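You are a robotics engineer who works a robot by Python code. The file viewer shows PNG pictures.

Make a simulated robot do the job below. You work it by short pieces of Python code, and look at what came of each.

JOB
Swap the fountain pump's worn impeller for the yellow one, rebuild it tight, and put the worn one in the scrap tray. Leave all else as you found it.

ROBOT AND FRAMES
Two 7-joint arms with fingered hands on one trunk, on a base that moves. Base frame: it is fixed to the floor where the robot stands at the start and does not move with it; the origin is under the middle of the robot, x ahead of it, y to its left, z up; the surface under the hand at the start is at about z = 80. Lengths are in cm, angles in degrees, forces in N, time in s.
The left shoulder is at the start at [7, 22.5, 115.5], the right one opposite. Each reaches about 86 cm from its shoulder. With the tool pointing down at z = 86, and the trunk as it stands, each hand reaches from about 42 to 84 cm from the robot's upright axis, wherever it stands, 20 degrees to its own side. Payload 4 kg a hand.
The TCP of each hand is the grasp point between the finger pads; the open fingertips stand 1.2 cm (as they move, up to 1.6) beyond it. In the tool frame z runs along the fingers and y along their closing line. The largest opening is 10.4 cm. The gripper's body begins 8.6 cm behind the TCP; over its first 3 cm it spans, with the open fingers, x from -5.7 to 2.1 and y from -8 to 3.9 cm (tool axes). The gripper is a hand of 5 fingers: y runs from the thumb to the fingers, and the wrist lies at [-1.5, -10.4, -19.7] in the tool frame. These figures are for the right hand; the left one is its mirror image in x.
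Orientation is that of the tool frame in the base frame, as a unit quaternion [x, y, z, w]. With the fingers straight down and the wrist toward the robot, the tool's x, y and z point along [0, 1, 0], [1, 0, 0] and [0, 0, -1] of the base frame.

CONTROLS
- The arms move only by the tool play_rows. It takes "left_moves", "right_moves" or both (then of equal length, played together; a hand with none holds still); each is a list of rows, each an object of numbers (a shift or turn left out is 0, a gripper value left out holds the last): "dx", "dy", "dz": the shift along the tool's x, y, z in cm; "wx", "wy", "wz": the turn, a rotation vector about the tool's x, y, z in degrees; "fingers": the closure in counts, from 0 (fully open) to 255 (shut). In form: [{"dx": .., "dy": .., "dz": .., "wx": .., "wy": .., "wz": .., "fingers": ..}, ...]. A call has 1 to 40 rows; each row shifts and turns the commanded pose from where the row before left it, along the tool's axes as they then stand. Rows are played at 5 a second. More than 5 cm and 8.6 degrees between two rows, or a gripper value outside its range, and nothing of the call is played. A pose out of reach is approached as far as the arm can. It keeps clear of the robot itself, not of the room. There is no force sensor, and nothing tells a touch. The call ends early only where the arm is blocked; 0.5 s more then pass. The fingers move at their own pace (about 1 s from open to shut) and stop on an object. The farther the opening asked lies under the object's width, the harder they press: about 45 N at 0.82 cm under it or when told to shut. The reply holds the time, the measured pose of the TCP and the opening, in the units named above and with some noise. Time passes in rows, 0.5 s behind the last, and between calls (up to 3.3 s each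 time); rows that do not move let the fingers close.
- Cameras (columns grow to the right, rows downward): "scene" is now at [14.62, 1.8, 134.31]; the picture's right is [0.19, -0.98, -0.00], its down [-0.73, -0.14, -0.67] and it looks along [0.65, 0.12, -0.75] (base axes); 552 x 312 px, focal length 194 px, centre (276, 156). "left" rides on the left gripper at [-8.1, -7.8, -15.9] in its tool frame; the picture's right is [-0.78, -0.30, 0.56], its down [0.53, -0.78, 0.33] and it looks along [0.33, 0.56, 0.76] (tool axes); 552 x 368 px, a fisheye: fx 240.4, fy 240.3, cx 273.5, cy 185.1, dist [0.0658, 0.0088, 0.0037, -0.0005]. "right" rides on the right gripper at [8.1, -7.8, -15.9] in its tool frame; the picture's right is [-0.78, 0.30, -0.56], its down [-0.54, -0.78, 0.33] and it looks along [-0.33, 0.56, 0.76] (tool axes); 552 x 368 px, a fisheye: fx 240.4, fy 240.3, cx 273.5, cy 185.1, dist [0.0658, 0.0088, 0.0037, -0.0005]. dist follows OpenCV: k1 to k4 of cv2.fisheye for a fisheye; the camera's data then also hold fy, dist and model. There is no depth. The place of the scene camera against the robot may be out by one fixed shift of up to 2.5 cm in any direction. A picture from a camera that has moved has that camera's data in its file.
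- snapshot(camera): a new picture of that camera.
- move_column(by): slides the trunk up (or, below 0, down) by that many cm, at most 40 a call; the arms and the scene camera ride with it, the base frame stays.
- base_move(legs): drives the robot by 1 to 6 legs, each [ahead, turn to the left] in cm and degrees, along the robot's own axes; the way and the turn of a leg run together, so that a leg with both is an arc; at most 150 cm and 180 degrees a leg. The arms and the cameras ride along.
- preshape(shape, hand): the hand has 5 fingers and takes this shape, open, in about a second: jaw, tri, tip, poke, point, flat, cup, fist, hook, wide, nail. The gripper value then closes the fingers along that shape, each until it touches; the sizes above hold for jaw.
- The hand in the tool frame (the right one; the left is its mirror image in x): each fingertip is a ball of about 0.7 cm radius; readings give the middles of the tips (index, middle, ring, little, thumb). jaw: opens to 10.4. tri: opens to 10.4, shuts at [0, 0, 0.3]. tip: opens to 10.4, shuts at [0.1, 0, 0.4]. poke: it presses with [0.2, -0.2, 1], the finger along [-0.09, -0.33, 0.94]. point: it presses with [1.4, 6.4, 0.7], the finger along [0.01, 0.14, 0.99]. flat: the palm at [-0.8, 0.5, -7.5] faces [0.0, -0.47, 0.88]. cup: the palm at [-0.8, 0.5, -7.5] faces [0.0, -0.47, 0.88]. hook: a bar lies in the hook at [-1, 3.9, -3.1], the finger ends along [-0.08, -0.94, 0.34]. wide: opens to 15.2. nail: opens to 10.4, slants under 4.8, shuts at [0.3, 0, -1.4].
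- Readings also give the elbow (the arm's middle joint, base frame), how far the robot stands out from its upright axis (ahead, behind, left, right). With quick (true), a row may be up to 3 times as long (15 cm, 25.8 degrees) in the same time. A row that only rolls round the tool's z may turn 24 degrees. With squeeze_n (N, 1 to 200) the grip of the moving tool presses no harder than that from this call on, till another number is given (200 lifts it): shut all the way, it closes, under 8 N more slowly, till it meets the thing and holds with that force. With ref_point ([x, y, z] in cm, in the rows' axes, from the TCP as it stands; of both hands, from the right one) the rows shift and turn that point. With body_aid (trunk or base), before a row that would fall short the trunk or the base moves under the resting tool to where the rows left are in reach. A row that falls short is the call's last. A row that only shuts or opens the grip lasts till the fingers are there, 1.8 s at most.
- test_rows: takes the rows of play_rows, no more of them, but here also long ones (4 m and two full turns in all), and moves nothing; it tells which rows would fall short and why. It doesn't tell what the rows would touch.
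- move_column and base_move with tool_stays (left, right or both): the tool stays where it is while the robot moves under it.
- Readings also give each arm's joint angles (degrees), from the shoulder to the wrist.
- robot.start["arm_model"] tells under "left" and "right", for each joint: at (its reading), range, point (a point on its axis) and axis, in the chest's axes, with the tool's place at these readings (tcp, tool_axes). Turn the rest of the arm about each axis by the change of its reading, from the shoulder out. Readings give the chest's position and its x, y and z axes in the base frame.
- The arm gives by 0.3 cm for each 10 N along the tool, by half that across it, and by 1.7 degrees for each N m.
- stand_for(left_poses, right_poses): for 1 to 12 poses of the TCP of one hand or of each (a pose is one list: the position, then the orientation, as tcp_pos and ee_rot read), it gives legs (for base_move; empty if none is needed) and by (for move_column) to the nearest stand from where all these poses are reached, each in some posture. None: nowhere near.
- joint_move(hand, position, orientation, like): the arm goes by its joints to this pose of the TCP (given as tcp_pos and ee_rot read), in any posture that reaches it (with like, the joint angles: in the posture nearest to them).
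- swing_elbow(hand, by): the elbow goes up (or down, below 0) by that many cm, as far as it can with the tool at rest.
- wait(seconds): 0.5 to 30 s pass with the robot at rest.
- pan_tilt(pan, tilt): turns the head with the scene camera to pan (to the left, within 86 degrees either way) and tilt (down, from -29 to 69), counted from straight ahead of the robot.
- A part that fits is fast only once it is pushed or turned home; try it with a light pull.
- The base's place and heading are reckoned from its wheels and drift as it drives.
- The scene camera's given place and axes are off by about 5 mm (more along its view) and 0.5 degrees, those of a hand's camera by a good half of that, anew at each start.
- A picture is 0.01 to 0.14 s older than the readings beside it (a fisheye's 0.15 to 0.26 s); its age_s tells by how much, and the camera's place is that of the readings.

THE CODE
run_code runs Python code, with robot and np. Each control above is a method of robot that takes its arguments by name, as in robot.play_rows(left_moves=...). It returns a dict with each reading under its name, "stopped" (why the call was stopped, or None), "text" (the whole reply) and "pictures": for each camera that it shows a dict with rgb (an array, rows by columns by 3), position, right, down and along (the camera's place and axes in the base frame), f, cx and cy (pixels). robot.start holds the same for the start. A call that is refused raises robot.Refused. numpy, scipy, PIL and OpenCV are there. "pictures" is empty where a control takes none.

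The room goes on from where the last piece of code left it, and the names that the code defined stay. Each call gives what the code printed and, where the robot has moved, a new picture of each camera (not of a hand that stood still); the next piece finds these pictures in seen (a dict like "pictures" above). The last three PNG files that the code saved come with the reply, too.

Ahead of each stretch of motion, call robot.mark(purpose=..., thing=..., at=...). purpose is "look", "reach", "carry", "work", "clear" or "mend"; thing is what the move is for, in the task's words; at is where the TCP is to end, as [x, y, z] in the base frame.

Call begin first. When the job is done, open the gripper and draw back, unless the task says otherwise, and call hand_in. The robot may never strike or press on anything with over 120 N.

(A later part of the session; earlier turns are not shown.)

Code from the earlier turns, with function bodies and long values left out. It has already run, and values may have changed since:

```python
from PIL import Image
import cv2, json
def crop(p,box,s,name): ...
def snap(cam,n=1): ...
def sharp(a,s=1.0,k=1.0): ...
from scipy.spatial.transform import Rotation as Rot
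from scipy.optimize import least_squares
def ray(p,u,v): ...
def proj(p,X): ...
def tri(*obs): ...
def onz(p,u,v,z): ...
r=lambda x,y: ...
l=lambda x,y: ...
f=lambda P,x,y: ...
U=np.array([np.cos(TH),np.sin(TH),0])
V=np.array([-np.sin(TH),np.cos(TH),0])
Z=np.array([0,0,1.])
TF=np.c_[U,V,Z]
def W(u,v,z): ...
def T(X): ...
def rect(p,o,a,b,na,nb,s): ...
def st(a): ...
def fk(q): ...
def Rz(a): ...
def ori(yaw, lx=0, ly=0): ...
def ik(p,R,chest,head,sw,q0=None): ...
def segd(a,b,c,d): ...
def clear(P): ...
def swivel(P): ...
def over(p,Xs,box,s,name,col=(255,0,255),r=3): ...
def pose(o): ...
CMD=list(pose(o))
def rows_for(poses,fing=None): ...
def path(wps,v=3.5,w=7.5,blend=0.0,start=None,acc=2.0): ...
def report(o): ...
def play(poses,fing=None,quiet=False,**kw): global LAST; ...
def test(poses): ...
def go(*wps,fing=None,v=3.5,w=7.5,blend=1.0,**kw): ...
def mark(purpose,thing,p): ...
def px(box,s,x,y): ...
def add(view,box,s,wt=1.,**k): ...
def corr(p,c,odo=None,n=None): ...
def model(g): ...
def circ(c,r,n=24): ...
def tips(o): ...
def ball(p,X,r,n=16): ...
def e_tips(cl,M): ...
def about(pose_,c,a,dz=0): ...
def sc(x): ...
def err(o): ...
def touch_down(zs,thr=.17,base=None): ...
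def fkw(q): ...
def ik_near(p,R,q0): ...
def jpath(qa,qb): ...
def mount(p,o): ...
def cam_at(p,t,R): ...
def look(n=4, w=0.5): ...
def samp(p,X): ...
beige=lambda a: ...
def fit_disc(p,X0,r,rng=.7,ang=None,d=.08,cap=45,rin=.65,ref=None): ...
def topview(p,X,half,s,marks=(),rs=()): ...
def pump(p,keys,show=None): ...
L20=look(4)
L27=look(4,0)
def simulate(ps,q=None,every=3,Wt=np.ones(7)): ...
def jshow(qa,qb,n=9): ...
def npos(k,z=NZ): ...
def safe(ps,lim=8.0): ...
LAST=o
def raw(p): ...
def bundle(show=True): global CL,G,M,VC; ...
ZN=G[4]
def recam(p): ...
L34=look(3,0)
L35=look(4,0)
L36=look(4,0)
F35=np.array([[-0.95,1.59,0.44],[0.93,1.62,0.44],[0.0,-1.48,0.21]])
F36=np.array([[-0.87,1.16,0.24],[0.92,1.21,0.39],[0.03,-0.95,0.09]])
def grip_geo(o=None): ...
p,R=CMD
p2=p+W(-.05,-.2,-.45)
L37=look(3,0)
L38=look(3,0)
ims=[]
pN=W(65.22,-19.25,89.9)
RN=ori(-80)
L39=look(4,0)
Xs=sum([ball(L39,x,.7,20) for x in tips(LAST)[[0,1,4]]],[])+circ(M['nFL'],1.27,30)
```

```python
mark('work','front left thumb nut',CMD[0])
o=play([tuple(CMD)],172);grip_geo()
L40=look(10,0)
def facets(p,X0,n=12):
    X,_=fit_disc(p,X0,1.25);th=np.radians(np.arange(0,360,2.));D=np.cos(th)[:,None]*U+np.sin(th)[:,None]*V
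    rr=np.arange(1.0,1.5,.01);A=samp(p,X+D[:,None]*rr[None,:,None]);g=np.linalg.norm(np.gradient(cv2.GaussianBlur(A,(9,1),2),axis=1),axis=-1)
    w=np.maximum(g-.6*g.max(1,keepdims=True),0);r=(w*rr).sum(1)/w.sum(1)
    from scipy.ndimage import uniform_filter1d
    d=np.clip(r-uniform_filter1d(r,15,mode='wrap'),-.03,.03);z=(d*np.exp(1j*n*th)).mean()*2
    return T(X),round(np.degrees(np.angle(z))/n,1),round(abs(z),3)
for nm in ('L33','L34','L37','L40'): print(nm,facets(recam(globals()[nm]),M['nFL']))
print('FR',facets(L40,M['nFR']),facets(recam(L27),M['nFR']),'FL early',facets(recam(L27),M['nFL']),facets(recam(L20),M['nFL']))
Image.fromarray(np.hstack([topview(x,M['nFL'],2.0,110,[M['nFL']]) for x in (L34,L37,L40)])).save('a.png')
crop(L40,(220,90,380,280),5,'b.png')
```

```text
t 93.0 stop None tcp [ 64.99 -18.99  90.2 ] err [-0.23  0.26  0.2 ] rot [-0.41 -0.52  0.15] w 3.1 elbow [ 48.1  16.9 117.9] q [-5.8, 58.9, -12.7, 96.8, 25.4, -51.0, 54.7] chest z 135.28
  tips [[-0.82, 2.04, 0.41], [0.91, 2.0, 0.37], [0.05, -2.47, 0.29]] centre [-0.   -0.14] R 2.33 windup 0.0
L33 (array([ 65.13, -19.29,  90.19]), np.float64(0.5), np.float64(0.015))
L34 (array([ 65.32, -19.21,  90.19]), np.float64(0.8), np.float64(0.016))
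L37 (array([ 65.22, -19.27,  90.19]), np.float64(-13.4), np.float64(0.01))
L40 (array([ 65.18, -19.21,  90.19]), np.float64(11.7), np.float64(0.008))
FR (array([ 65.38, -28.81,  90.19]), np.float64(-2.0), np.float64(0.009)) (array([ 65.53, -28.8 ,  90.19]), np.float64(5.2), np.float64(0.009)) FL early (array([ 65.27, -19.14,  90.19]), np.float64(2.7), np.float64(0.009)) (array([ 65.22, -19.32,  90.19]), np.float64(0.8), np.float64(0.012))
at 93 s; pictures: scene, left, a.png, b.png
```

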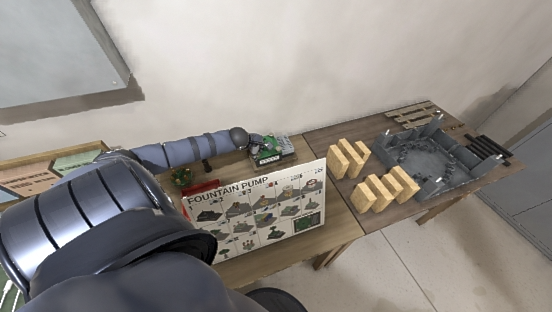

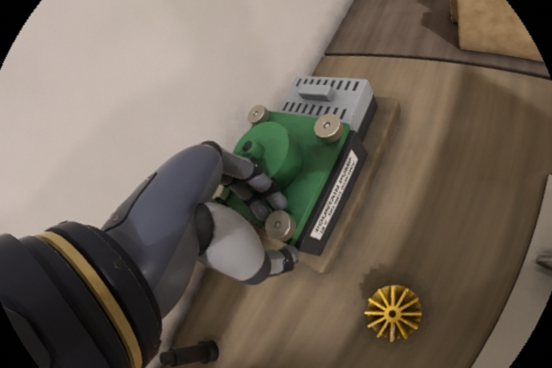

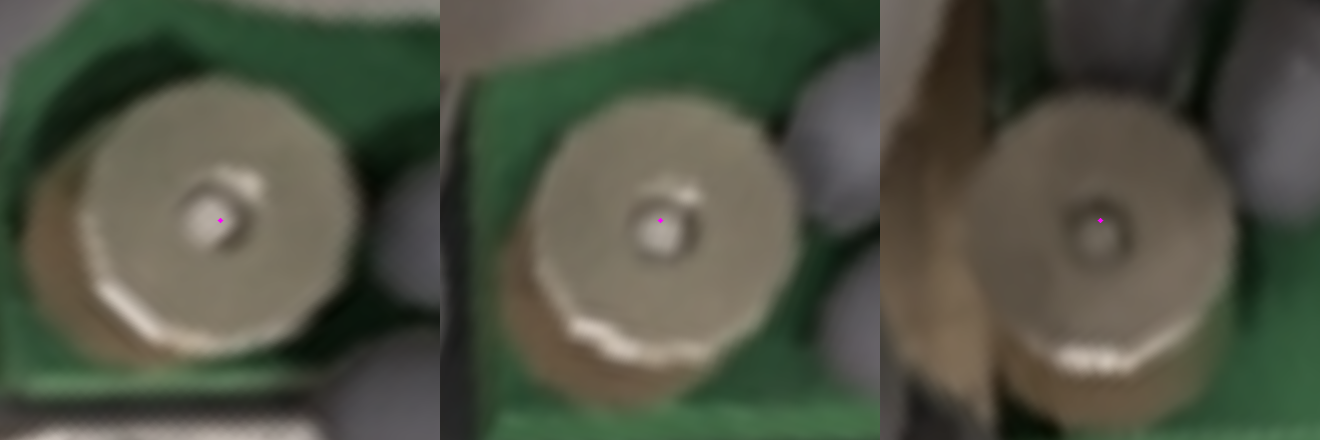

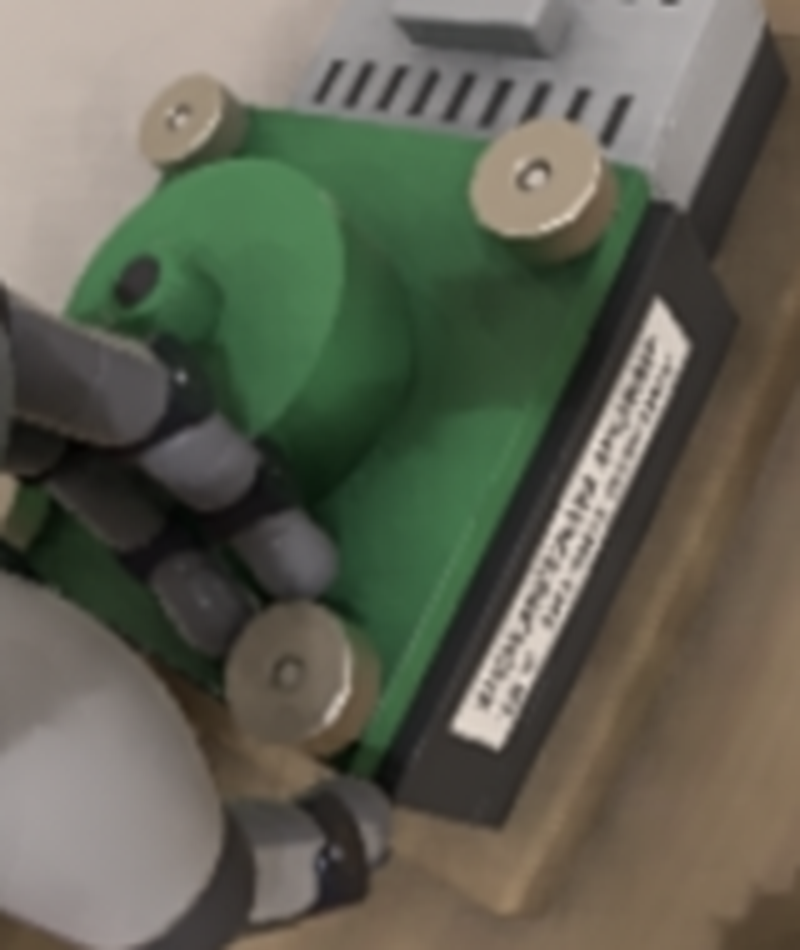

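```python
pN=W(65.2,-19.2,89.9)
def arc(p,y0,y1,z0=0,z1=0,step=8.5,lx=0,ly=0):
    n=int(np.ceil(abs(y1-y0)/step));return [(p+Z*(z0+(z1-z0)*i/n),ori(y0+(y1-y0)*i/n,lx,ly)) for i in range(1,n+1)]
mark('work','front left thumb nut',pN)
ps=path([(pN+Z*1.3,ori(-38)),(pN+Z*1.3,ori(-108)),(pN,ori(-115))],v=1.0,w=8.4,blend=.6,acc=1.5)
o=play(safe(ps),172);grip_geo()
L41=look(6,0);print(facets(L41,M['nFL']))
o=play([tuple(CMD)],212,squeeze_n=25);grip_geo()
o=play(safe(arc(pN,-115,-75)));grip_geo()
L42=look(6,0)
o=play(safe(arc(pN,-75,-25)));grip_geo()
L43=look(6,0)
Image.fromarray(np.hstack([over(x,[],(245,180,315,262),6.5,None) for x in (L41,L42,L43)])).save('a.png')
Image.fromarray(np.hstack([topview(recam(x),M['nFL'],2.6,130,[M['nFL']]) for x in (L34,L41)])).save('b.png')
```

```text
t 95.9 stop None tcp [ 65.37 -19.27  89.99] err [ 0.17 -0.07  0.09] rot [-0.11  0.04 -0.21] w 3.27 elbow [ 51.5  11.4 119.7] q [15.9, 60.8, -24.9, 64.7, 105.0, -60.7, -79.6] chest z 135.28
  tips [[-0.82, 2.38, 0.44], [0.9, 2.39, 0.37], [0.05, -2.47, 0.29]] centre [0.05 0.03] R 2.5 windup 0.0
(array([ 65.24, -19.28,  90.19]), np.float64(-13.4), np.float64(0.004))
t 97.2 stop None tcp [ 65.4  -19.14  89.92] err [0.2  0.06 0.02] rot [ 0.    0.   -0.21] w 1.78 elbow [ 51.5  11.4 119.7] q [15.9, 60.9, -24.9, 64.7, 104.9, -60.6, -79.4] chest z 135.28
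  tips [[-0.73, 1.39, 0.44], [0.97, 1.28, 0.2], [0.06, -1.42, 0.2]] centre [0.04 0.09] R 1.51 windup -1.0
t 98.7 stop None tcp [ 65.18 -19.05  90.27] err [-0.02  0.15  0.37] rot [ 0.   -0.34 -0.37] w 1.58 elbow [ 52.   16.3 124. ] q [2.6, 71.2, -28.3, 85.6, 80.6, -27.9, -14.5] chest z 135.3
  tips [[-1.04, 1.43, 0.4], [0.89, 1.24, 0.3], [0.11, -1.55, 0.16]] centre [-0.2   0.04] R 1.62 windup 4.0
t 100.4 stop None tcp [ 65.08 -19.17  89.86] err [-0.12  0.03 -0.04] rot [-0.31 -0.41 -0.11] w 1.32 elbow [ 47.7  16.  116.6] q [-3.4, 56.5, -14.1, 97.4, 20.0, -58.7, 64.4] chest z 135.25
  tips [[-0.92, 1.38, 0.46], [0.92, 1.38, 0.35], [0.19, -1.45, 0.34]] centre [0.   0.11] R 1.57 windup 4.0
at 100 s; pictures: scene, left, a.png, b.png
```

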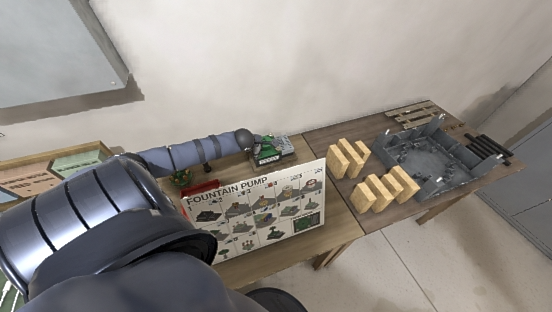

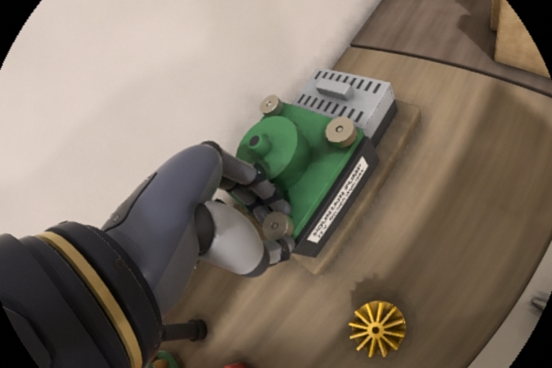

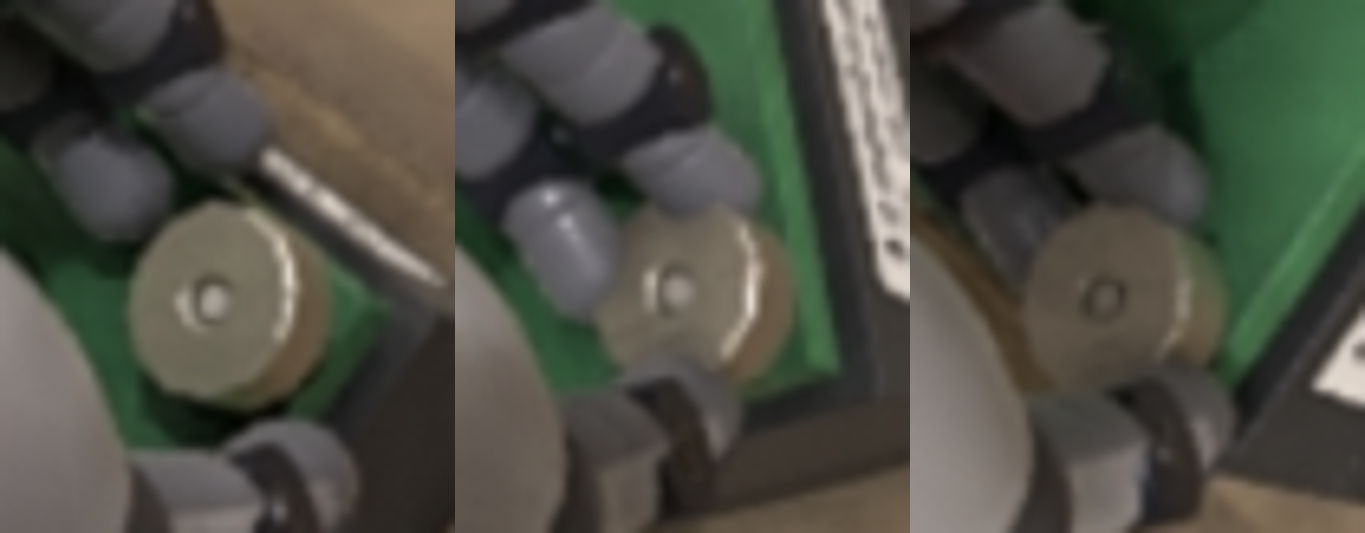

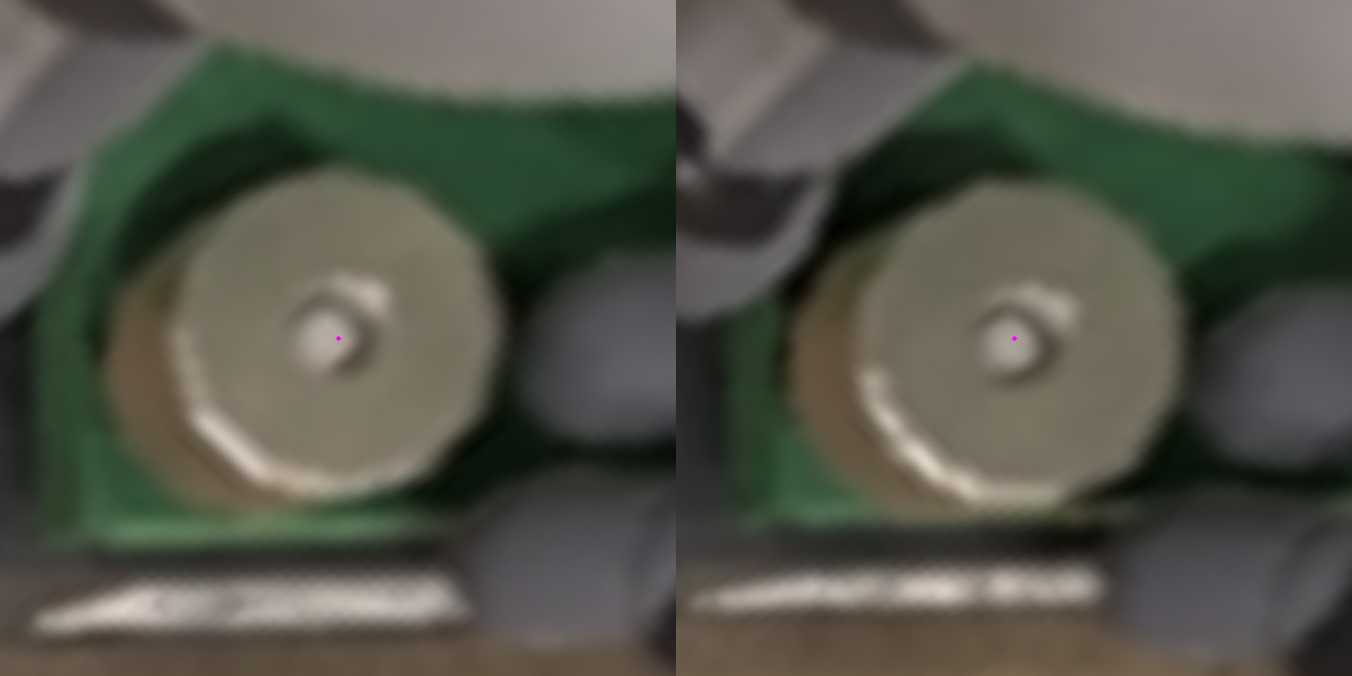

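```python
def refine(p,keys,show=False):
    # shift the camera so that known still features fall on the model
    obs=[]
    for k in keys:
        if k=='imp': X,_=fit_disc(p,M[k],.3,rng=.5,d=.08,rin=.2,cap=200)
        else: X,_=fit_disc(p,M[k],1.25)
        obs.append(proj(p,X)[0])
    obs=np.array(obs);Xs=np.array([M[k] for k in keys])
    f=lambda n:np.r_[((proj(corr(p,np.zeros(6),None,n),Xs)-obs)/.35).ravel(),n/[.15,.15,.15,.1,.1,.1]]
    s=least_squares(f,np.zeros(6),loss='soft_l1')
    if show: print('  n',s.x,'res',s.fun[:-6]*.35)
    return corr(p,np.zeros(6),None,s.x)
def rise(p,k,guess=0):
    X,sc=fit_disc(p,M[k]+Z*guess,1.25);o,d=ray(p,*proj(p,X)[0]);h=M[k][:2]-o[:2];t=(h@d[:2])/(d[:2]@d[:2]);Y=o+d*t
    return round(Y[2]-M[k][2],2),round(float(np.cross(np.r_[d[:2]/np.linalg.norm(d[:2]),0],Y-M[k])[2]),2),round(sc,1)
for nm in ('L40','L43'):
    p=refine(globals()[nm],('nFR','nBR','imp'),True);print(nm,rise(p,'nFL'))
p=refine(L37,('nFR','imp'),True);print('L37',rise(p,'nFL'))
Image.fromarray(np.hstack([over(x,[],(255,200,305,250),13,None) for x in (L40,L43)])).save('a.png')
```

```text
n [ 0.03 -0.09 -0.15  0.    0.01  0.05] res [ 0.1   0.19 -0.08 -0.59 -0.08  0.03]
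L40 (np.float64(0.0), 0.01, np.float64(6.0))
  n [ 0.13  0.02 -0.87 -0.11  0.06  0.12] res [ 0.15  0.04  0.02 -0.25 -0.21  0.18]
L43 (np.float64(-0.03), 0.01, np.float64(4.9))
  n [ 0.03 -0.   -0.11 -0.17  0.12  0.22] res [-0.12 -0.33  0.16  0.28]
L37 (np.float64(-0.09), -0.04, np.float64(8.1))
at 100 s; pictures: a.png
```

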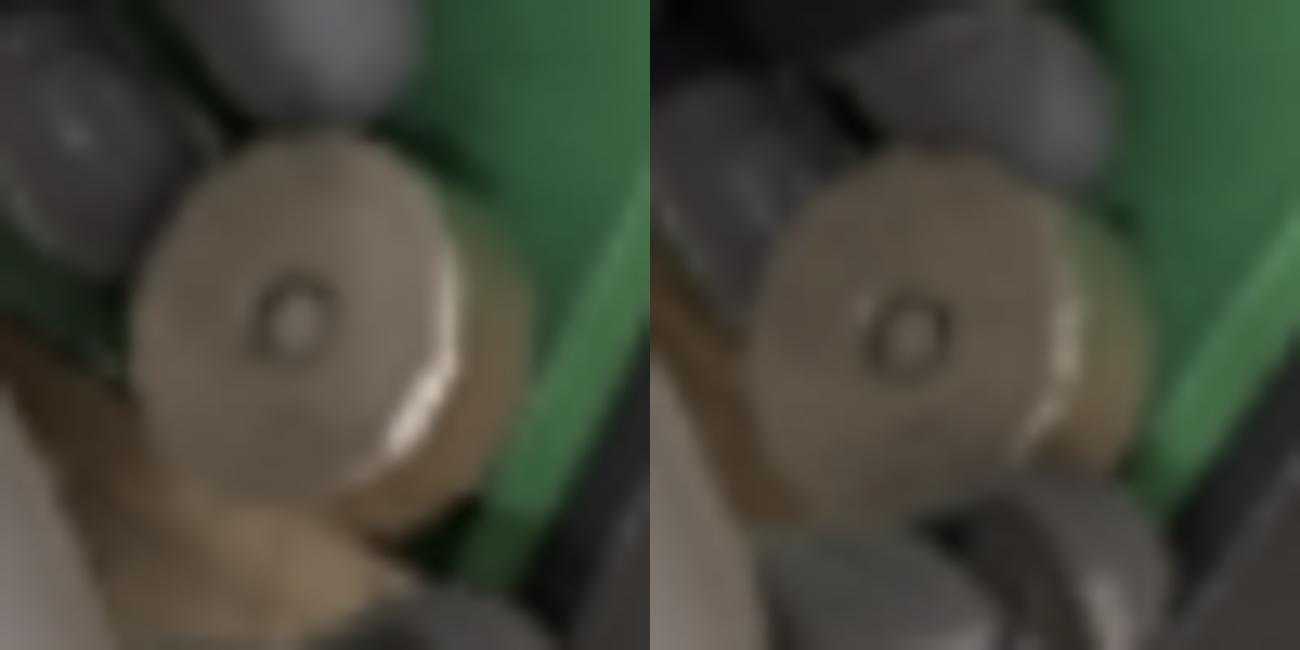

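```python
mark('work','front left thumb nut',pN+Z*.6)
R=CMD[1]
o=play([(pN+Z*.3,R),(pN+Z*.6,R)],220);grip_geo()
L44=look(6,0);p=refine(L44,('nFR','nBR','imp'),True);print(rise(p,'nFL'),rise(p,'nFL',.5))
Image.fromarray(np.hstack([over(x,[],(245,180,315,262),9,None) for x in (L43,L44)])).save('a.png')
```

```text
t 102.1 stop None tcp [ 65.23 -19.23  90.35] err [ 0.03 -0.03 -0.15] rot [-0.   -0.26 -0.11] w 1.57 elbow [ 48.1  15.9 116.6] q [-3.1, 56.9, -13.9, 97.9, 20.7, -59.6, 64.1] chest z 135.17
  tips [[-0.89, 1.41, 0.45], [0.95, 1.53, 0.4], [0.06, -1.7, 0.33]] centre [0.12 0.02] R 1.72 windup 1.0
  n [ 0.09  0.05 -0.44 -0.13  0.04  0.04] res [ 0.03  0.12  0.12 -0.35 -0.14  0.15]
(np.float64(-0.07), 0.03, np.float64(4.2)) (np.float64(-0.02), 0.02, np.float64(3.9))
at 102 s; pictures: scene, left, a.png
```

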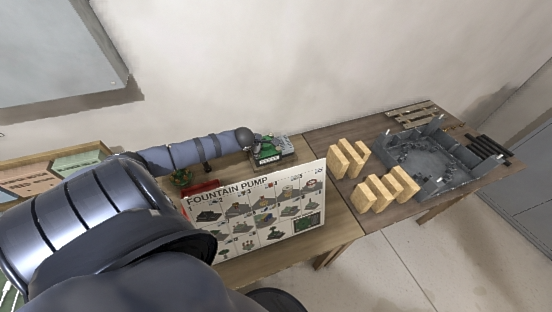

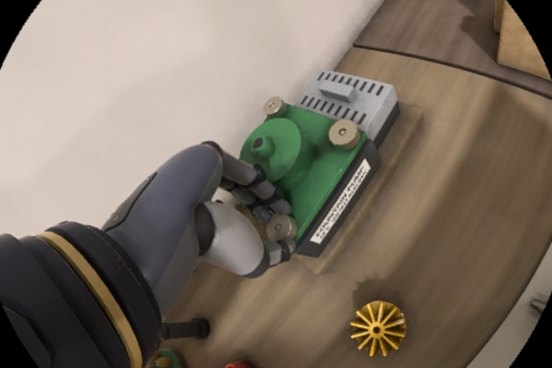

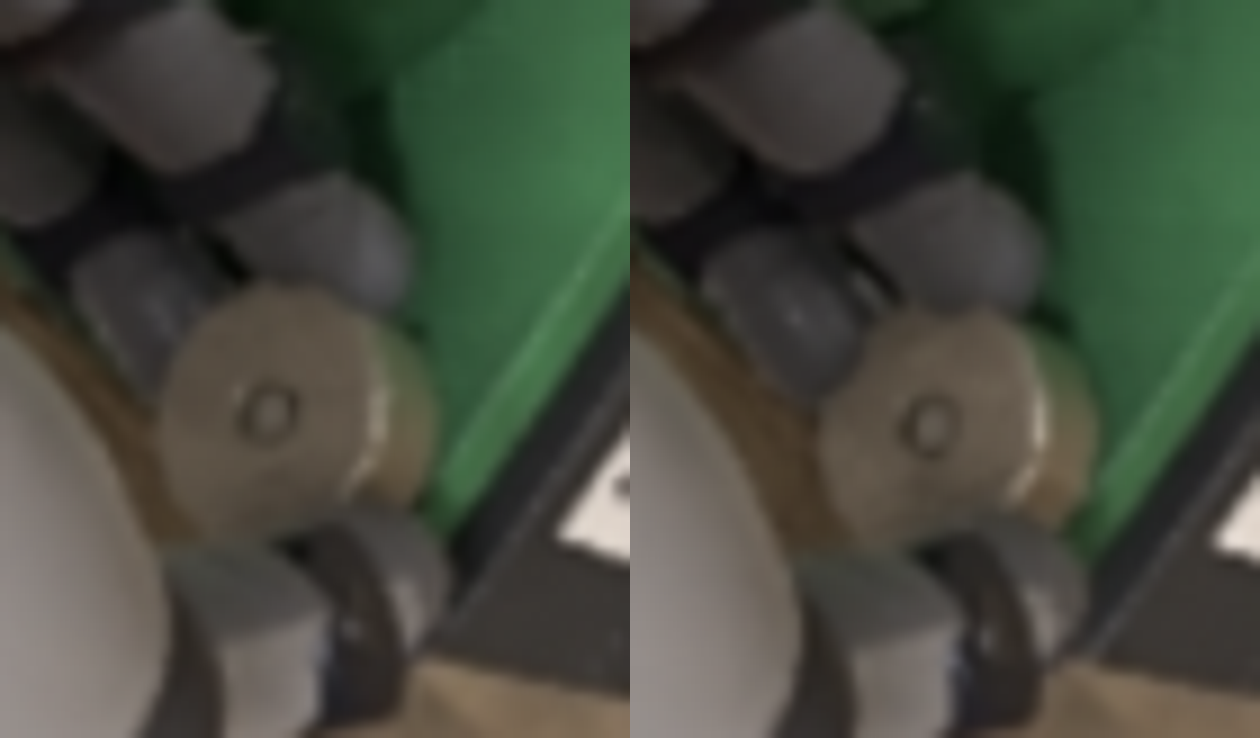

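```python
mark('mend','front left thumb nut',pN)
R=CMD[1];pN=W(65.2,-19.2,89.7)
o=play([tuple(CMD)],185,quiet=True)
o=play([(pN,R)],185);grip_geo()
o=play([(pN,R)],255,squeeze_n=25);grip_geo()
o=robot.wait(seconds=1.0);LAST=o;report(o);grip_geo()
L45=look(4,0)
mark('work','front left thumb nut',pN+Z*.6)
o=play([(pN+Z*.3,R),(pN+Z*.6,R)]);grip_geo()
L46=look(6,0);p=refine(L46,('nFR','nBR','imp'),True);print(rise(p,'nFL'),rise(p,'nFL',.5))
Image.fromarray(np.hstack([over(x,[],(245,180,315,262),9,None) for x in (L45,L46)])).save('a.png')
```

```text
t 103.7 stop None tcp [ 64.99 -19.23  90.22] err [-0.21 -0.03  0.52] rot [-0.42 -0.71 -0.43] w 2.61 elbow [ 47.6  15.8 116.5] q [-3.2, 56.3, -14.1, 97.5, 19.6, -58.9, 64.3] chest z 135.21
  tips [[-0.83, 1.87, 0.32], [0.88, 2.08, 0.29], [-0.02, -2.22, 0.37]] centre [ 0.27 -0.04] R 2.2 windup -1.0
t 105.2 stop None tcp [ 65.1  -19.58  89.94] err [-0.1  -0.38  0.24] rot [-0.11 -0.31 -0.36] w 0.73 elbow [ 47.7  15.5 116.4] q [-2.8, 56.1, -14.4, 97.2, 20.0, -59.0, 64.0] chest z 135.19
  tips [[-0.96, 0.5, 0.38], [1.16, 1.31, 0.48], [-0.16, -0.98, 0.28]] centre [0.35 0.25] R 1.33 windup -8.0
t 106.2 stop None tcp [ 65.45 -20.09  89.96] err [ 0.25 -0.89  0.26] rot [-0.47 -0.35 -0.27] w 0.47 elbow [ 47.8  15.4 116.4] q [-2.1, 56.0, -14.4, 96.8, 20.0, -58.7, 63.8] chest z 135.27
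  tips [[-0.17, 0.58, 0.39], [1.33, 0.58, 0.24], [-0.95, 0.85, -0.52]] centre [0.58 4.01] R 3.51 windup -100.0
t 107.7 stop None tcp [ 65.3  -19.15  90.28] err [ 0.1   0.05 -0.02] rot [ 0.26 -0.   -0.11] w 0.0 elbow [ 47.9  15.7 116.6] q [-2.9, 56.9, -13.9, 97.4, 21.2, -59.7, 63.5] chest z 135.25
  tips [[-0.44, -0.7, 0.07], [1.01, -0.68, -0.38], [-1.54, 1.8, -0.92]] centre [0.26 1.1 ] R 1.93 windup -144.0
  n [ 0.05 -0.05  0.06  0.01  0.03  0.34] res [12.87 -2.42 -4.12  1.38 -0.15  0.05]
(np.float64(0.83), 0.3, np.float64(3.2)) (np.float64(0.81), 0.3, np.float64(3.3))
at 108 s; pictures: scene, left, a.png
```

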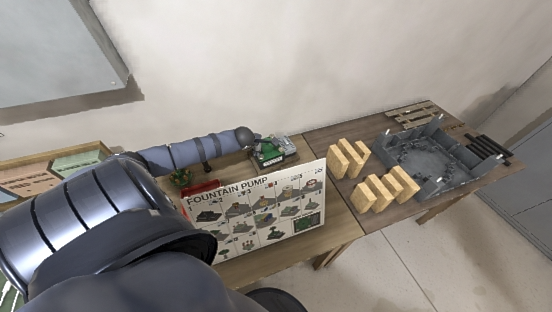

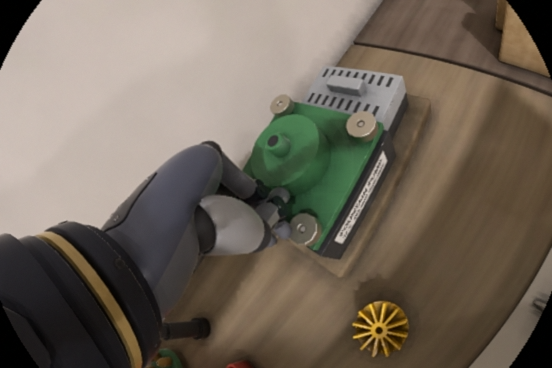

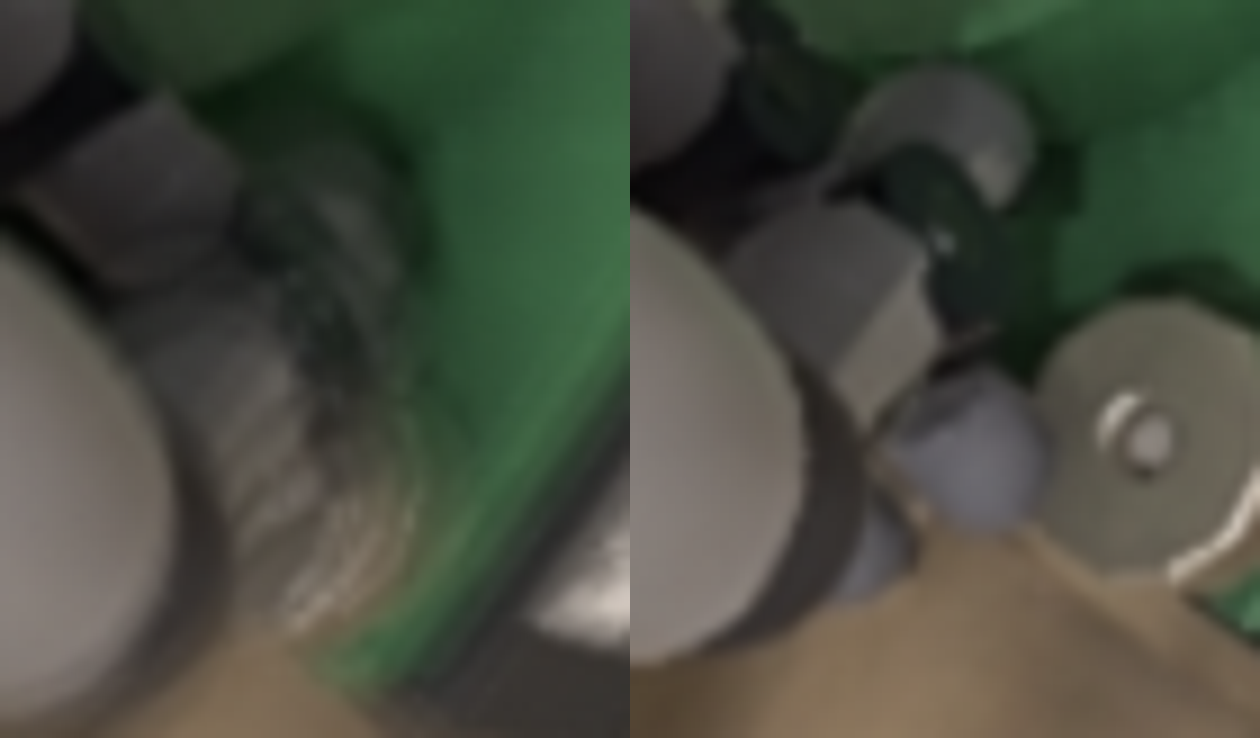

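```python
p,R=CMD
mark('mend','front left thumb nut',p+Z*4)
o=play([(p+Z*1.2,R),(p+Z*2.8,R),(p+Z*4,R)],quiet=True)
o=play([tuple(CMD)],150,squeeze_n=10);grip_geo()
L47=look(8,0);C8=snap('scene',3)
crop(L47,(200,50,460,330),4,'a.png')
Image.fromarray(topview(L47,W(69.5,-25,ZN),10,50,[M[k] for k in ('nFL','nFR','nBL','nBR')])).save('b.png')
```

```text
t 110.4 stop None tcp [ 65.3  -19.29  94.36] err [ 0.1  -0.09  0.06] rot [ 0.05  0.15 -0.27] w 4.12 elbow [ 48.9  15.9 118.7] q [-3.7, 60.7, -10.8, 102.8, 25.2, -63.9, 63.7] chest z 135.24
  tips [[-0.84, 2.75, 0.34], [0.79, 2.85, 0.35], [-0.01, -3.0, 0.32]] centre [ 0.15 -0.04] R 2.96 windup 0.0
at 110 s; pictures: scene, left, a.png, b.png
```

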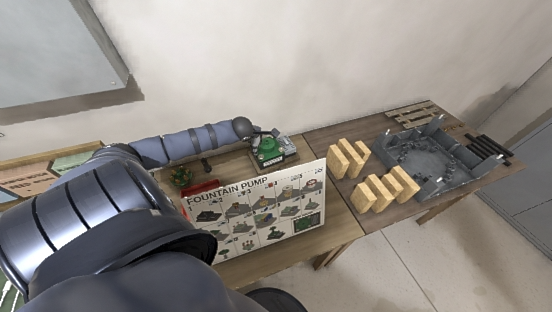

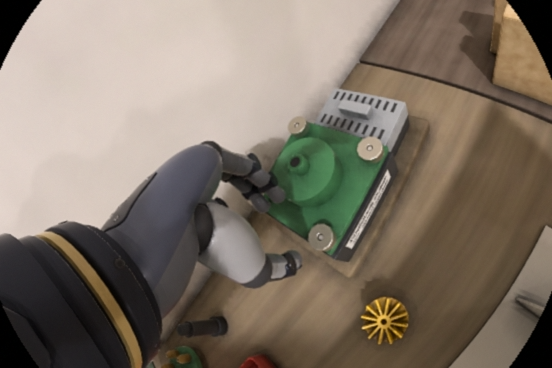

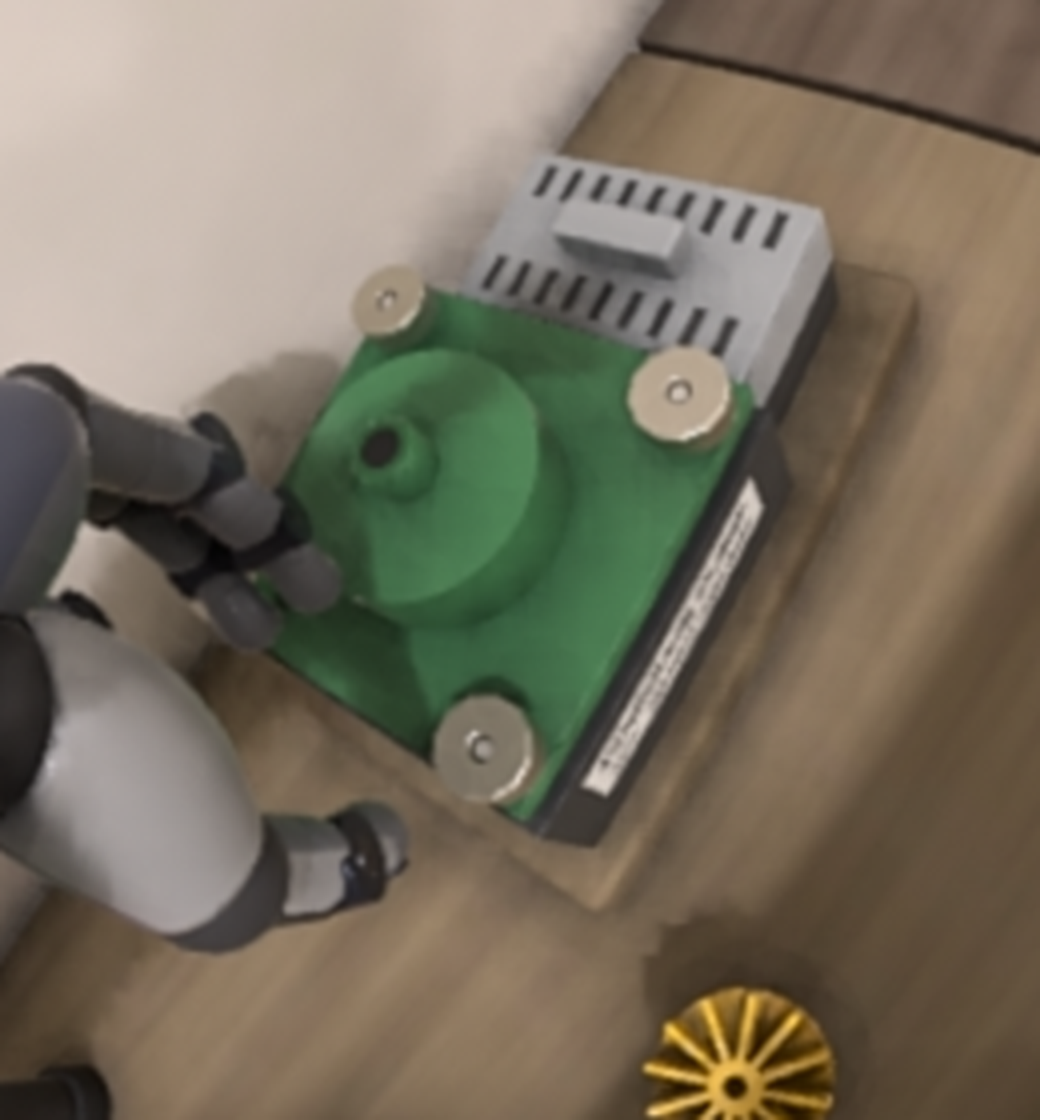

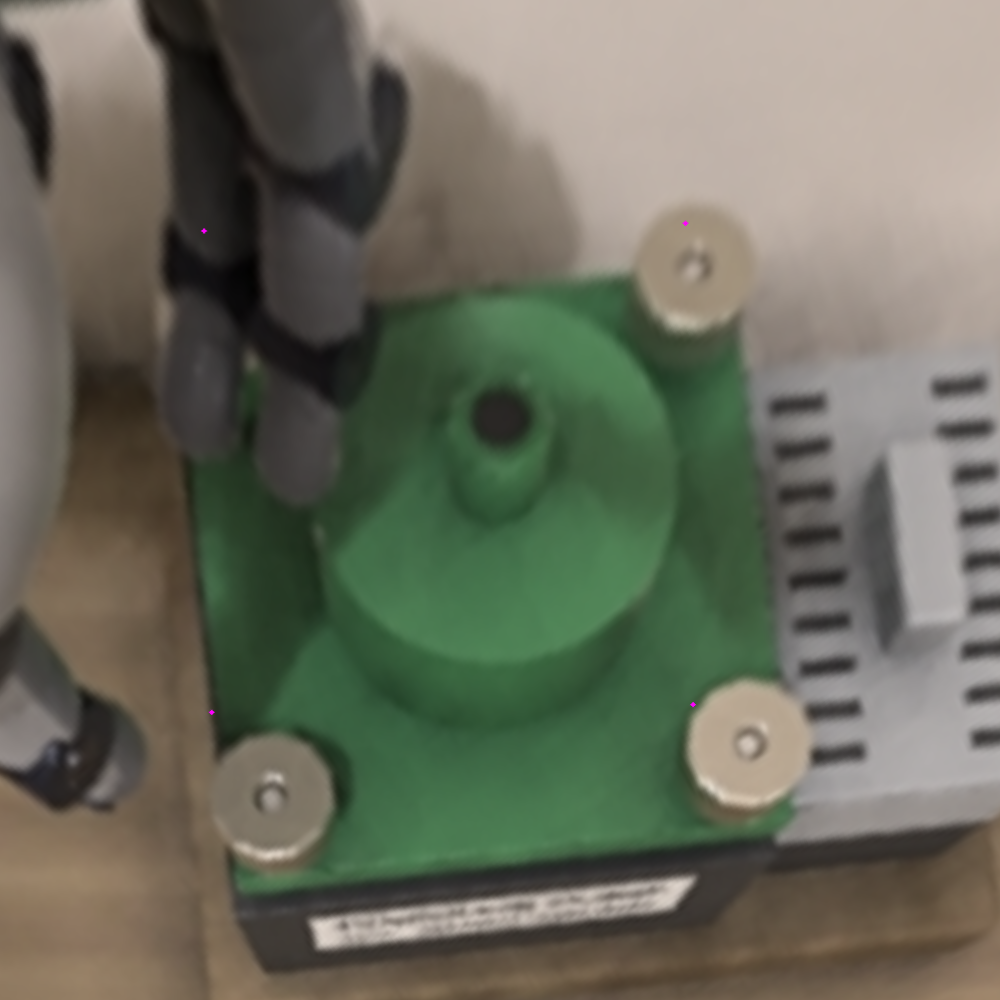

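```python
NK={'nFL':(-1,1),'nFR':(-1,-1),'nBL':(1,1),'nBR':(1,-1)};NA=4.81
PP=np.array([68.85,-24.65,6.4])
def pw(a,b,z): return W(PP[0],PP[1],z)+TF@Rz(PP[2])@np.array([a,b,0.])
def setpump():
    for k,(i,j) in NK.items(): M[k]=pw(i*NA,j*NA,ZN)
def fitpump(p,keys,apply=True):
    global PP
    Xs=np.array([T(fit_disc(p,M[k],1.25)[0])[:2] for k in keys]);A=np.array([NK[k] for k in keys])*NA
    s=least_squares(lambda x:np.r_[(x[:2]+A@Rz(x[2])[:2,:2].T-Xs).ravel()/.05,(x[2]-PP[2])/2],PP,loss='soft_l1')
    print('pump',s.x,'res',s.fun[:-1]*.05)
    if apply: PP=s.x;setpump()
setpump()
p47=refine(L47,('imp',),True);fitpump(p47,('nFL','nFR','nBR'))
print(rise(p47,'nFL'))
pN=M['nFL'].copy();pN[2]=91.8
ps=safe(path([(pN+Z*2,ori(-45)),(pN,ori(-95))],v=1.5,w=8.4,blend=1))
mark('mend','front left thumb nut',pN-Z)
o=play(ps,238,squeeze_n=5);grip_geo()
e0=err(o)[2]
for z in (91.2,90.8,90.5):
    q=pN.copy();q[2]=z;o=play([(q,CMD[1])]);print(o['left_fingertips'])
    if err(o)[2]-e0>.3: break
L48=look(4,0)
crop(L48,(230,160,340,280),8,'a.png')
```

```text
n [ 0.06  0.09  0.02 -0.12  0.06  0.02] res [0.01 0.12]
pump [ 68.76 -24.54   6.32] res [-0.02  0.01 -0.01  0.    0.03 -0.02]
(np.float64(0.04), -0.02, np.float64(7.7))
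t 112.9 stop None tcp [ 63.5  -20.13  91.87] err [0.05 0.16 0.07] rot [-0.02 -0.11 -0.12] w 0.86 elbow [ 51.6  14.9 123.1] q [5.8, 68.9, -24.8, 82.4, 98.7, -40.5, -47.8] chest z 135.24
  tips [[-0.92, 1.11, 0.4], [0.93, 1.0, 0.53], [-0.03, -1.14, 0.27]] centre [-0.05  0.15] R 1.29 windup -1.0
t 113.5 stop None tcp [ 63.34 -20.29  91.31] err [-0.1   0.    0.11] rot [-0.02 -0.11 -0.12] w 0.87 elbow [ 51.7  15.  122.4] q [5.9, 68.2, -24.9, 81.9, 98.3, -40.3, -48.1] chest z 135.27
[[-0.92, 1.11, 0.4], [0.9, 0.96, 0.42], [2.57, -0.71, -5.64], [3.73, -0.78, -6.18], [-0.03, -1.14, 0.27]]
t 114.2 stop None tcp [ 63.3  -20.56  91.15] err [-0.15 -0.27  0.35] rot [-0.39 -0.28 -0.12] w 0.9 elbow [ 51.4  14.9 122.4] q [6.1, 67.7, -25.0, 81.5, 98.1, -40.3, -48.3] chest z 135.21
[[-0.92, 1.11, 0.4], [0.94, 0.95, 0.35], [2.57, -0.71, -5.64], [3.73, -0.78, -6.18], [-0.02, -1.2, 0.25]]
t 114.9 stop None tcp [ 63.3  -20.55  91.1 ] err [-0.14 -0.25  0.6 ] rot [-0.41 -0.4  -0.12] w 0.92 elbow [ 51.2  15.1 122. ] q [6.2, 67.5, -25.0, 81.3, 97.9, -40.3, -48.4] chest z 135.35
[[-0.87, 0.92, 0.29], [0.86, 0.95, 0.19], [2.5, -0.72, -5.73], [3.6, -0.8, -6.41], [-0.01, -1.04, 0.27]]
at 115 s; pictures: scene, left, a.png
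```

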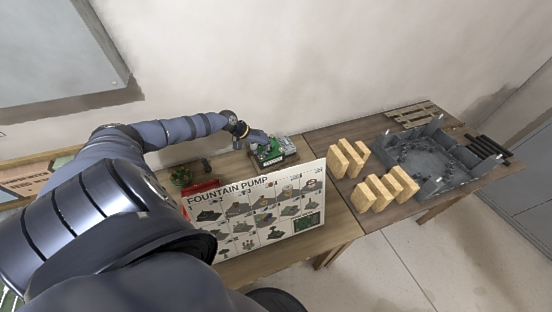

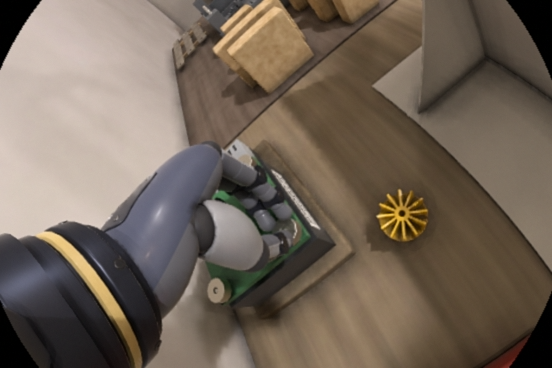

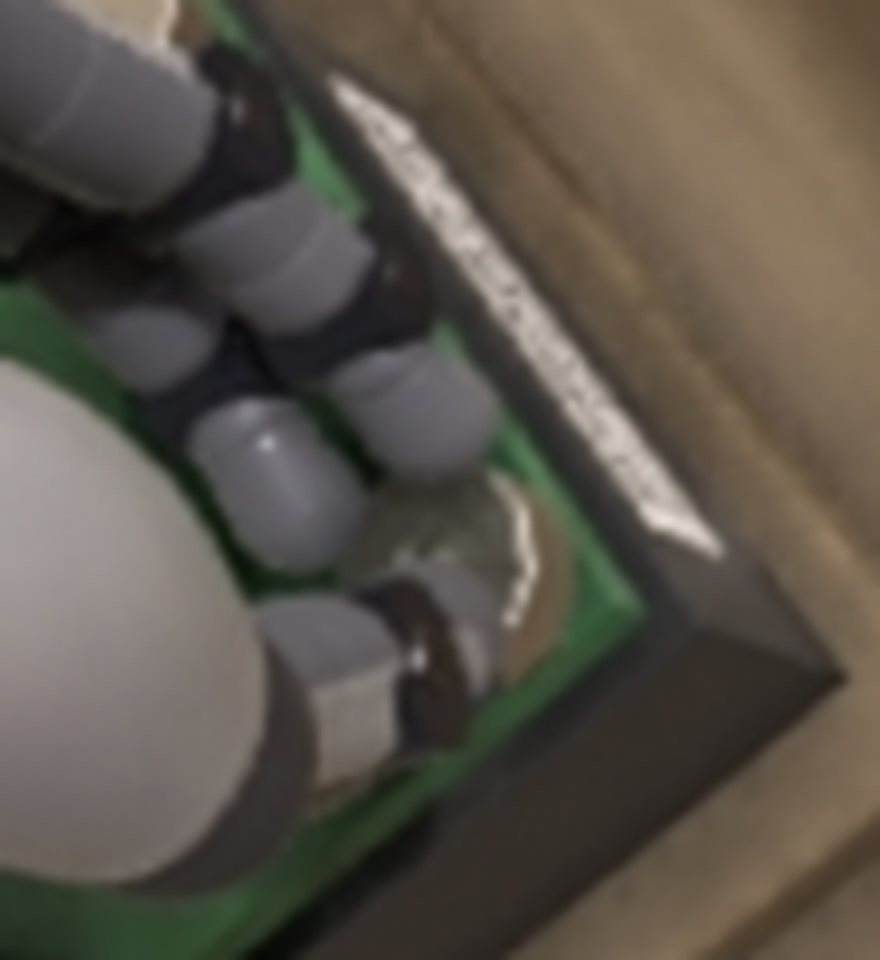

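```python
def rows_for(poses,fing=None):
    p,R=CMD;rows=[]
    for i,(q,Q) in enumerate(poses):
        d=R.T@(q-p);w=np.degrees(Rot.from_matrix(R.T@Q).as_rotvec())
        row={k:round(float(x),5) for k,x in zip(('dx','dy','dz','wx','wy','wz'),np.r_[d,w]) if abs(x)>1e-4}
        f=fing[i] if isinstance(fing,(list,np.ndarray)) else fing
        if f is not None: row['fingers']=float(f)
        rows.append(row or {'dz':0.});p,R=q,Q
    return rows
def roll(p,y0,y1,step=16):
    n=int(np.ceil(abs(y1-y0)/step))+1;w=np.r_[.5,np.ones(n-2),.5];s=np.cumsum(w)/w.sum()
    return [(p,ori(y0+(y1-y0)*t)) for t in s]
def at(k,z): X=M[k].copy();X[2]=z;return X
pd,pu=at('nFL',90.9),at('nFL',91.8)
Y0,Y1=-130,-30
ps=[(pd,ori(-95))]+roll(pd,-95,Y1)
for i in range(2): ps+=[(pu,ori(Y1))]+roll(pu,Y1,Y0,20)+[(pd,ori(Y0))]+roll(pd,Y0,Y1)
ps+=[(pu+Z*.5,ori(Y1))]
print(len(ps));simulate(ps[:22],every=2);print(test(ps))
```

```text
40
[ 63.4 -20.3  90.9] e 0.01 clr 16.9 elbow [ 51.  15. 122.] [  6.  67. -25.  81.  98. -41. -49.]
[ 63.4 -20.3  90.9] e 0.01 clr 17.3 elbow [ 52.  16. 124.] [  3.  71. -29.  89.  75. -29.  -7.]
[ 63.4 -20.3  90.9] e 0.0 clr 13.7 elbow [ 50.  17. 120.] [ -4.  64. -18.  97.  36. -42.  42.]
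[ 63.4 -20.3  90.9] e 0.01 clr 10.1 elbow [ 48.  16. 116.] [ -3.  56. -14. 100.  21. -59.  60.]
[ 63.4 -20.3  91.8] e 0.0 clr 12.4 elbow [ 49.  17. 119.] [ -5.  61. -14. 100.  29. -51.  51.]
[ 63.4 -20.3  91.8] e 0.0 clr 18.1 elbow [ 52.  16. 124.] [  4.  72. -29.  89.  83. -30. -18.]
[ 63.4 -20.3  91.8] e 0.0 clr 15.3 elbow [ 52.  11. 120.] [ 17.  62. -26.  69. 104. -63. -79.]
[ 63.4 -20.3  90.9] e 0.02 clr 14.3 elbow [ 52.   9. 119.] [ 23.  58. -29.  62. 103. -71. -90.]
[ 63.4 -20.3  90.9] e 0.0 clr 15.9 elbow [ 51.  13. 121.] [ 12.  64. -25.  74. 103. -52. -67.]
[ 63.4 -20.3  90.9] e 0.0 clr 17.6 elbow [ 52.  16. 124.] [  5.  71. -30.  87.  83. -30. -19.]
[ 63.4 -20.3  90.9] e 0.0 clr 14.2 elbow [ 50.  17. 121.] [ -4.  66. -19.  97.  38. -40.  40.]
[ 63.4 -20.3  90.9] e 0.0 clr 11.7 elbow [ 49.  16. 118.] [ -4.  60. -16.  99.  26. -53.  55.]
every row is in reach
left fingertips at the last pose, as now bent (base frame): [[67.1, -6.0, 92.0], [67.5, -4.3, 92.1], [66.5, -2.3, 98.1], [66.7, -1.3, 98.7], [65.4, -4.6, 92.0]]
at 115 s; pictures: scene
```

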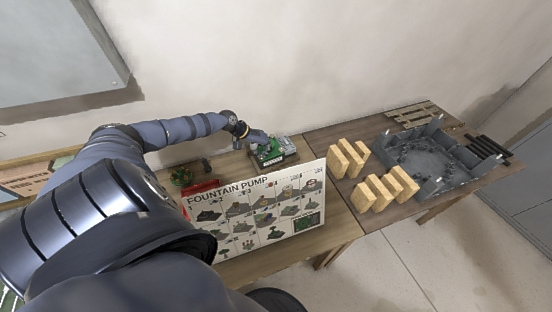

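```python
mark('work','front left thumb nut',pd)
o=play(ps,[248]*(len(ps)-1)+[170]);grip_geo()
o=play([tuple(CMD)],170,quiet=True)
L49=look(8,0);p=refine(L49,('nFR','nBR','imp'),True);print(rise(p,'nFL'),facets(p,M['nFL']))
Image.fromarray(np.hstack([topview(x,M['nFL'],2.6,130,[M['nFL']]) for x in (p47,p)])).save('a.png')
```

```text
t 123.8 stop None tcp [ 63.53 -20.28  92.14] err [ 0.09  0.01 -0.16] rot [ 0.26 -0.01 -0.08] w 3.7 elbow [ 44.6  15.4 112.6] q [-5.7, 47.0, -1.7, 101.8, 19.8, -64.9, 48.1] chest z 135.28
  tips [[-0.86, 2.54, 0.23], [0.98, 2.56, 0.43], [-0.21, -2.84, 0.32]] centre [ 0.09 -0.07] R 2.78 windup -3.0
  n [ 0.11  0.06 -0.09 -0.17  0.08  0.01] res [ 0.11  0.15  0.   -0.22 -0.11  0.12]
(np.float64(0.1), -0.02, np.float64(6.2)) (array([ 63.51, -20.29,  90.19]), np.float64(-10.3), np.float64(0.014))
at 124 s; pictures: scene, left, a.png
```

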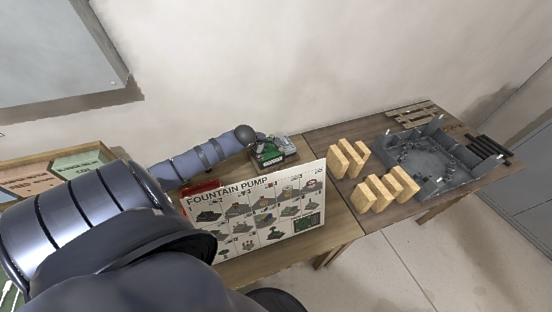

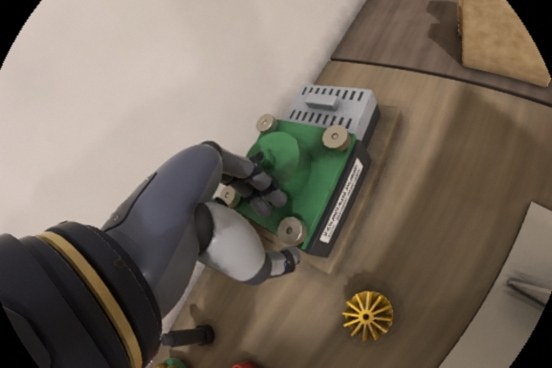

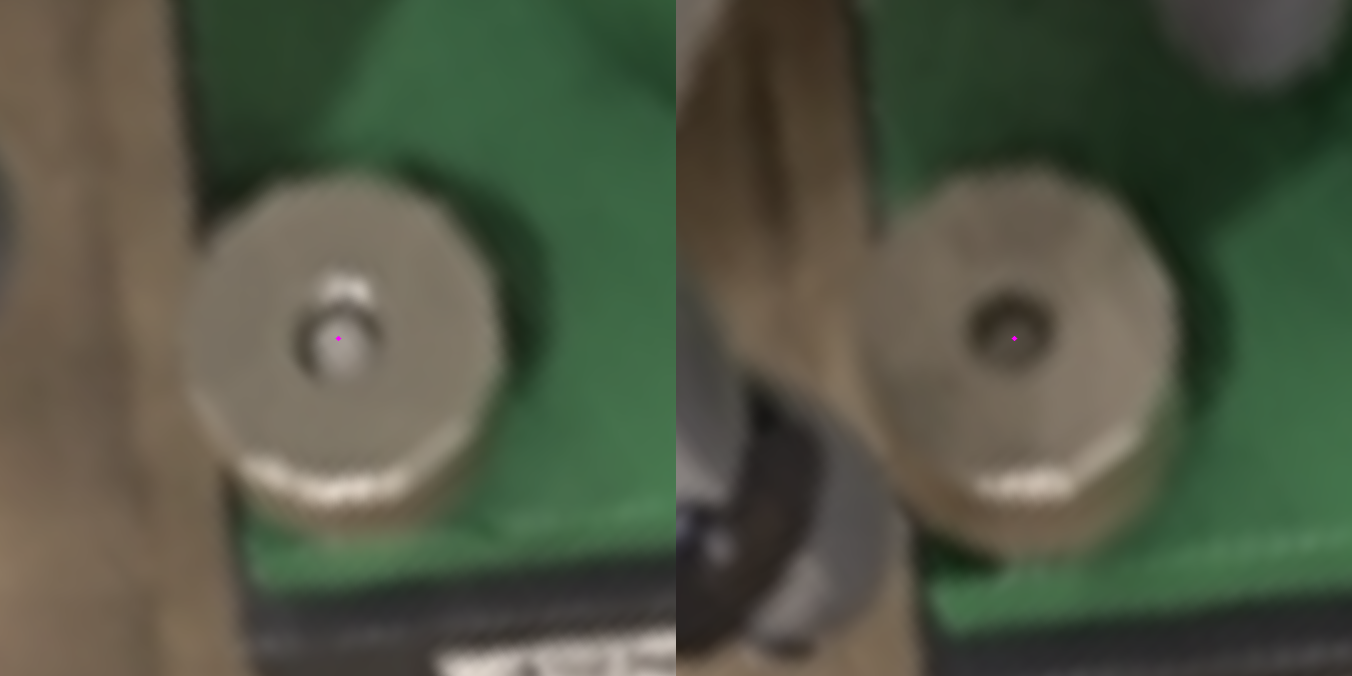

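```python
mark('work','front left thumb nut',at('nFL',92.4))
o=play(safe(roll(at('nFL',92.4),-30,-85,8.5),7))
o=robot.swing_elbow(hand='left',by=4);LAST=o;report(o)
o=robot.preshape(shape='poke',hand='left');LAST=o;report(o);print(o['left_fingertips'])
L50=look(8,0);crop(L50,(200,130,380,310),6,'a.png')
```

```text
t 126.2 stop None tcp [ 63.54 -20.26  92.64] err [0.09 0.03 0.24] rot [0.12 0.11 0.14] w 3.37 elbow [ 50.1  16.6 121.2] q [-2.9, 65.5, -12.4, 87.8, 82.6, -40.8, -28.7] chest z 135.3
t 127.4 stop None tcp [ 63.55 -20.28  92.61] err [0.11 0.02 0.21] rot [0.24 0.1  0.26] w 3.37 elbow [ 52.6  16.  125.2] q [6.7, 73.8, -31.4, 87.8, 91.2, -31.4, -27.6] chest z 135.28
t 129.0 stop None tcp [ 63.58 -20.27  92.36] err [ 0.14  0.02 -0.04] rot [0.12 0.11 0.26] w 0.02 elbow [ 52.6  16.  125.2] q [6.7, 73.7, -31.3, 87.7, 91.2, -31.4, -27.7] chest z 135.28
[[-0.25, 0.55, 0.5], [0.84, -0.36, -4.19], [2.52, -0.76, -5.02], [3.86, -0.79, -5.56], [-0.86, -0.02, -3.82]]
at 129 s; pictures: scene, left, a.png
```

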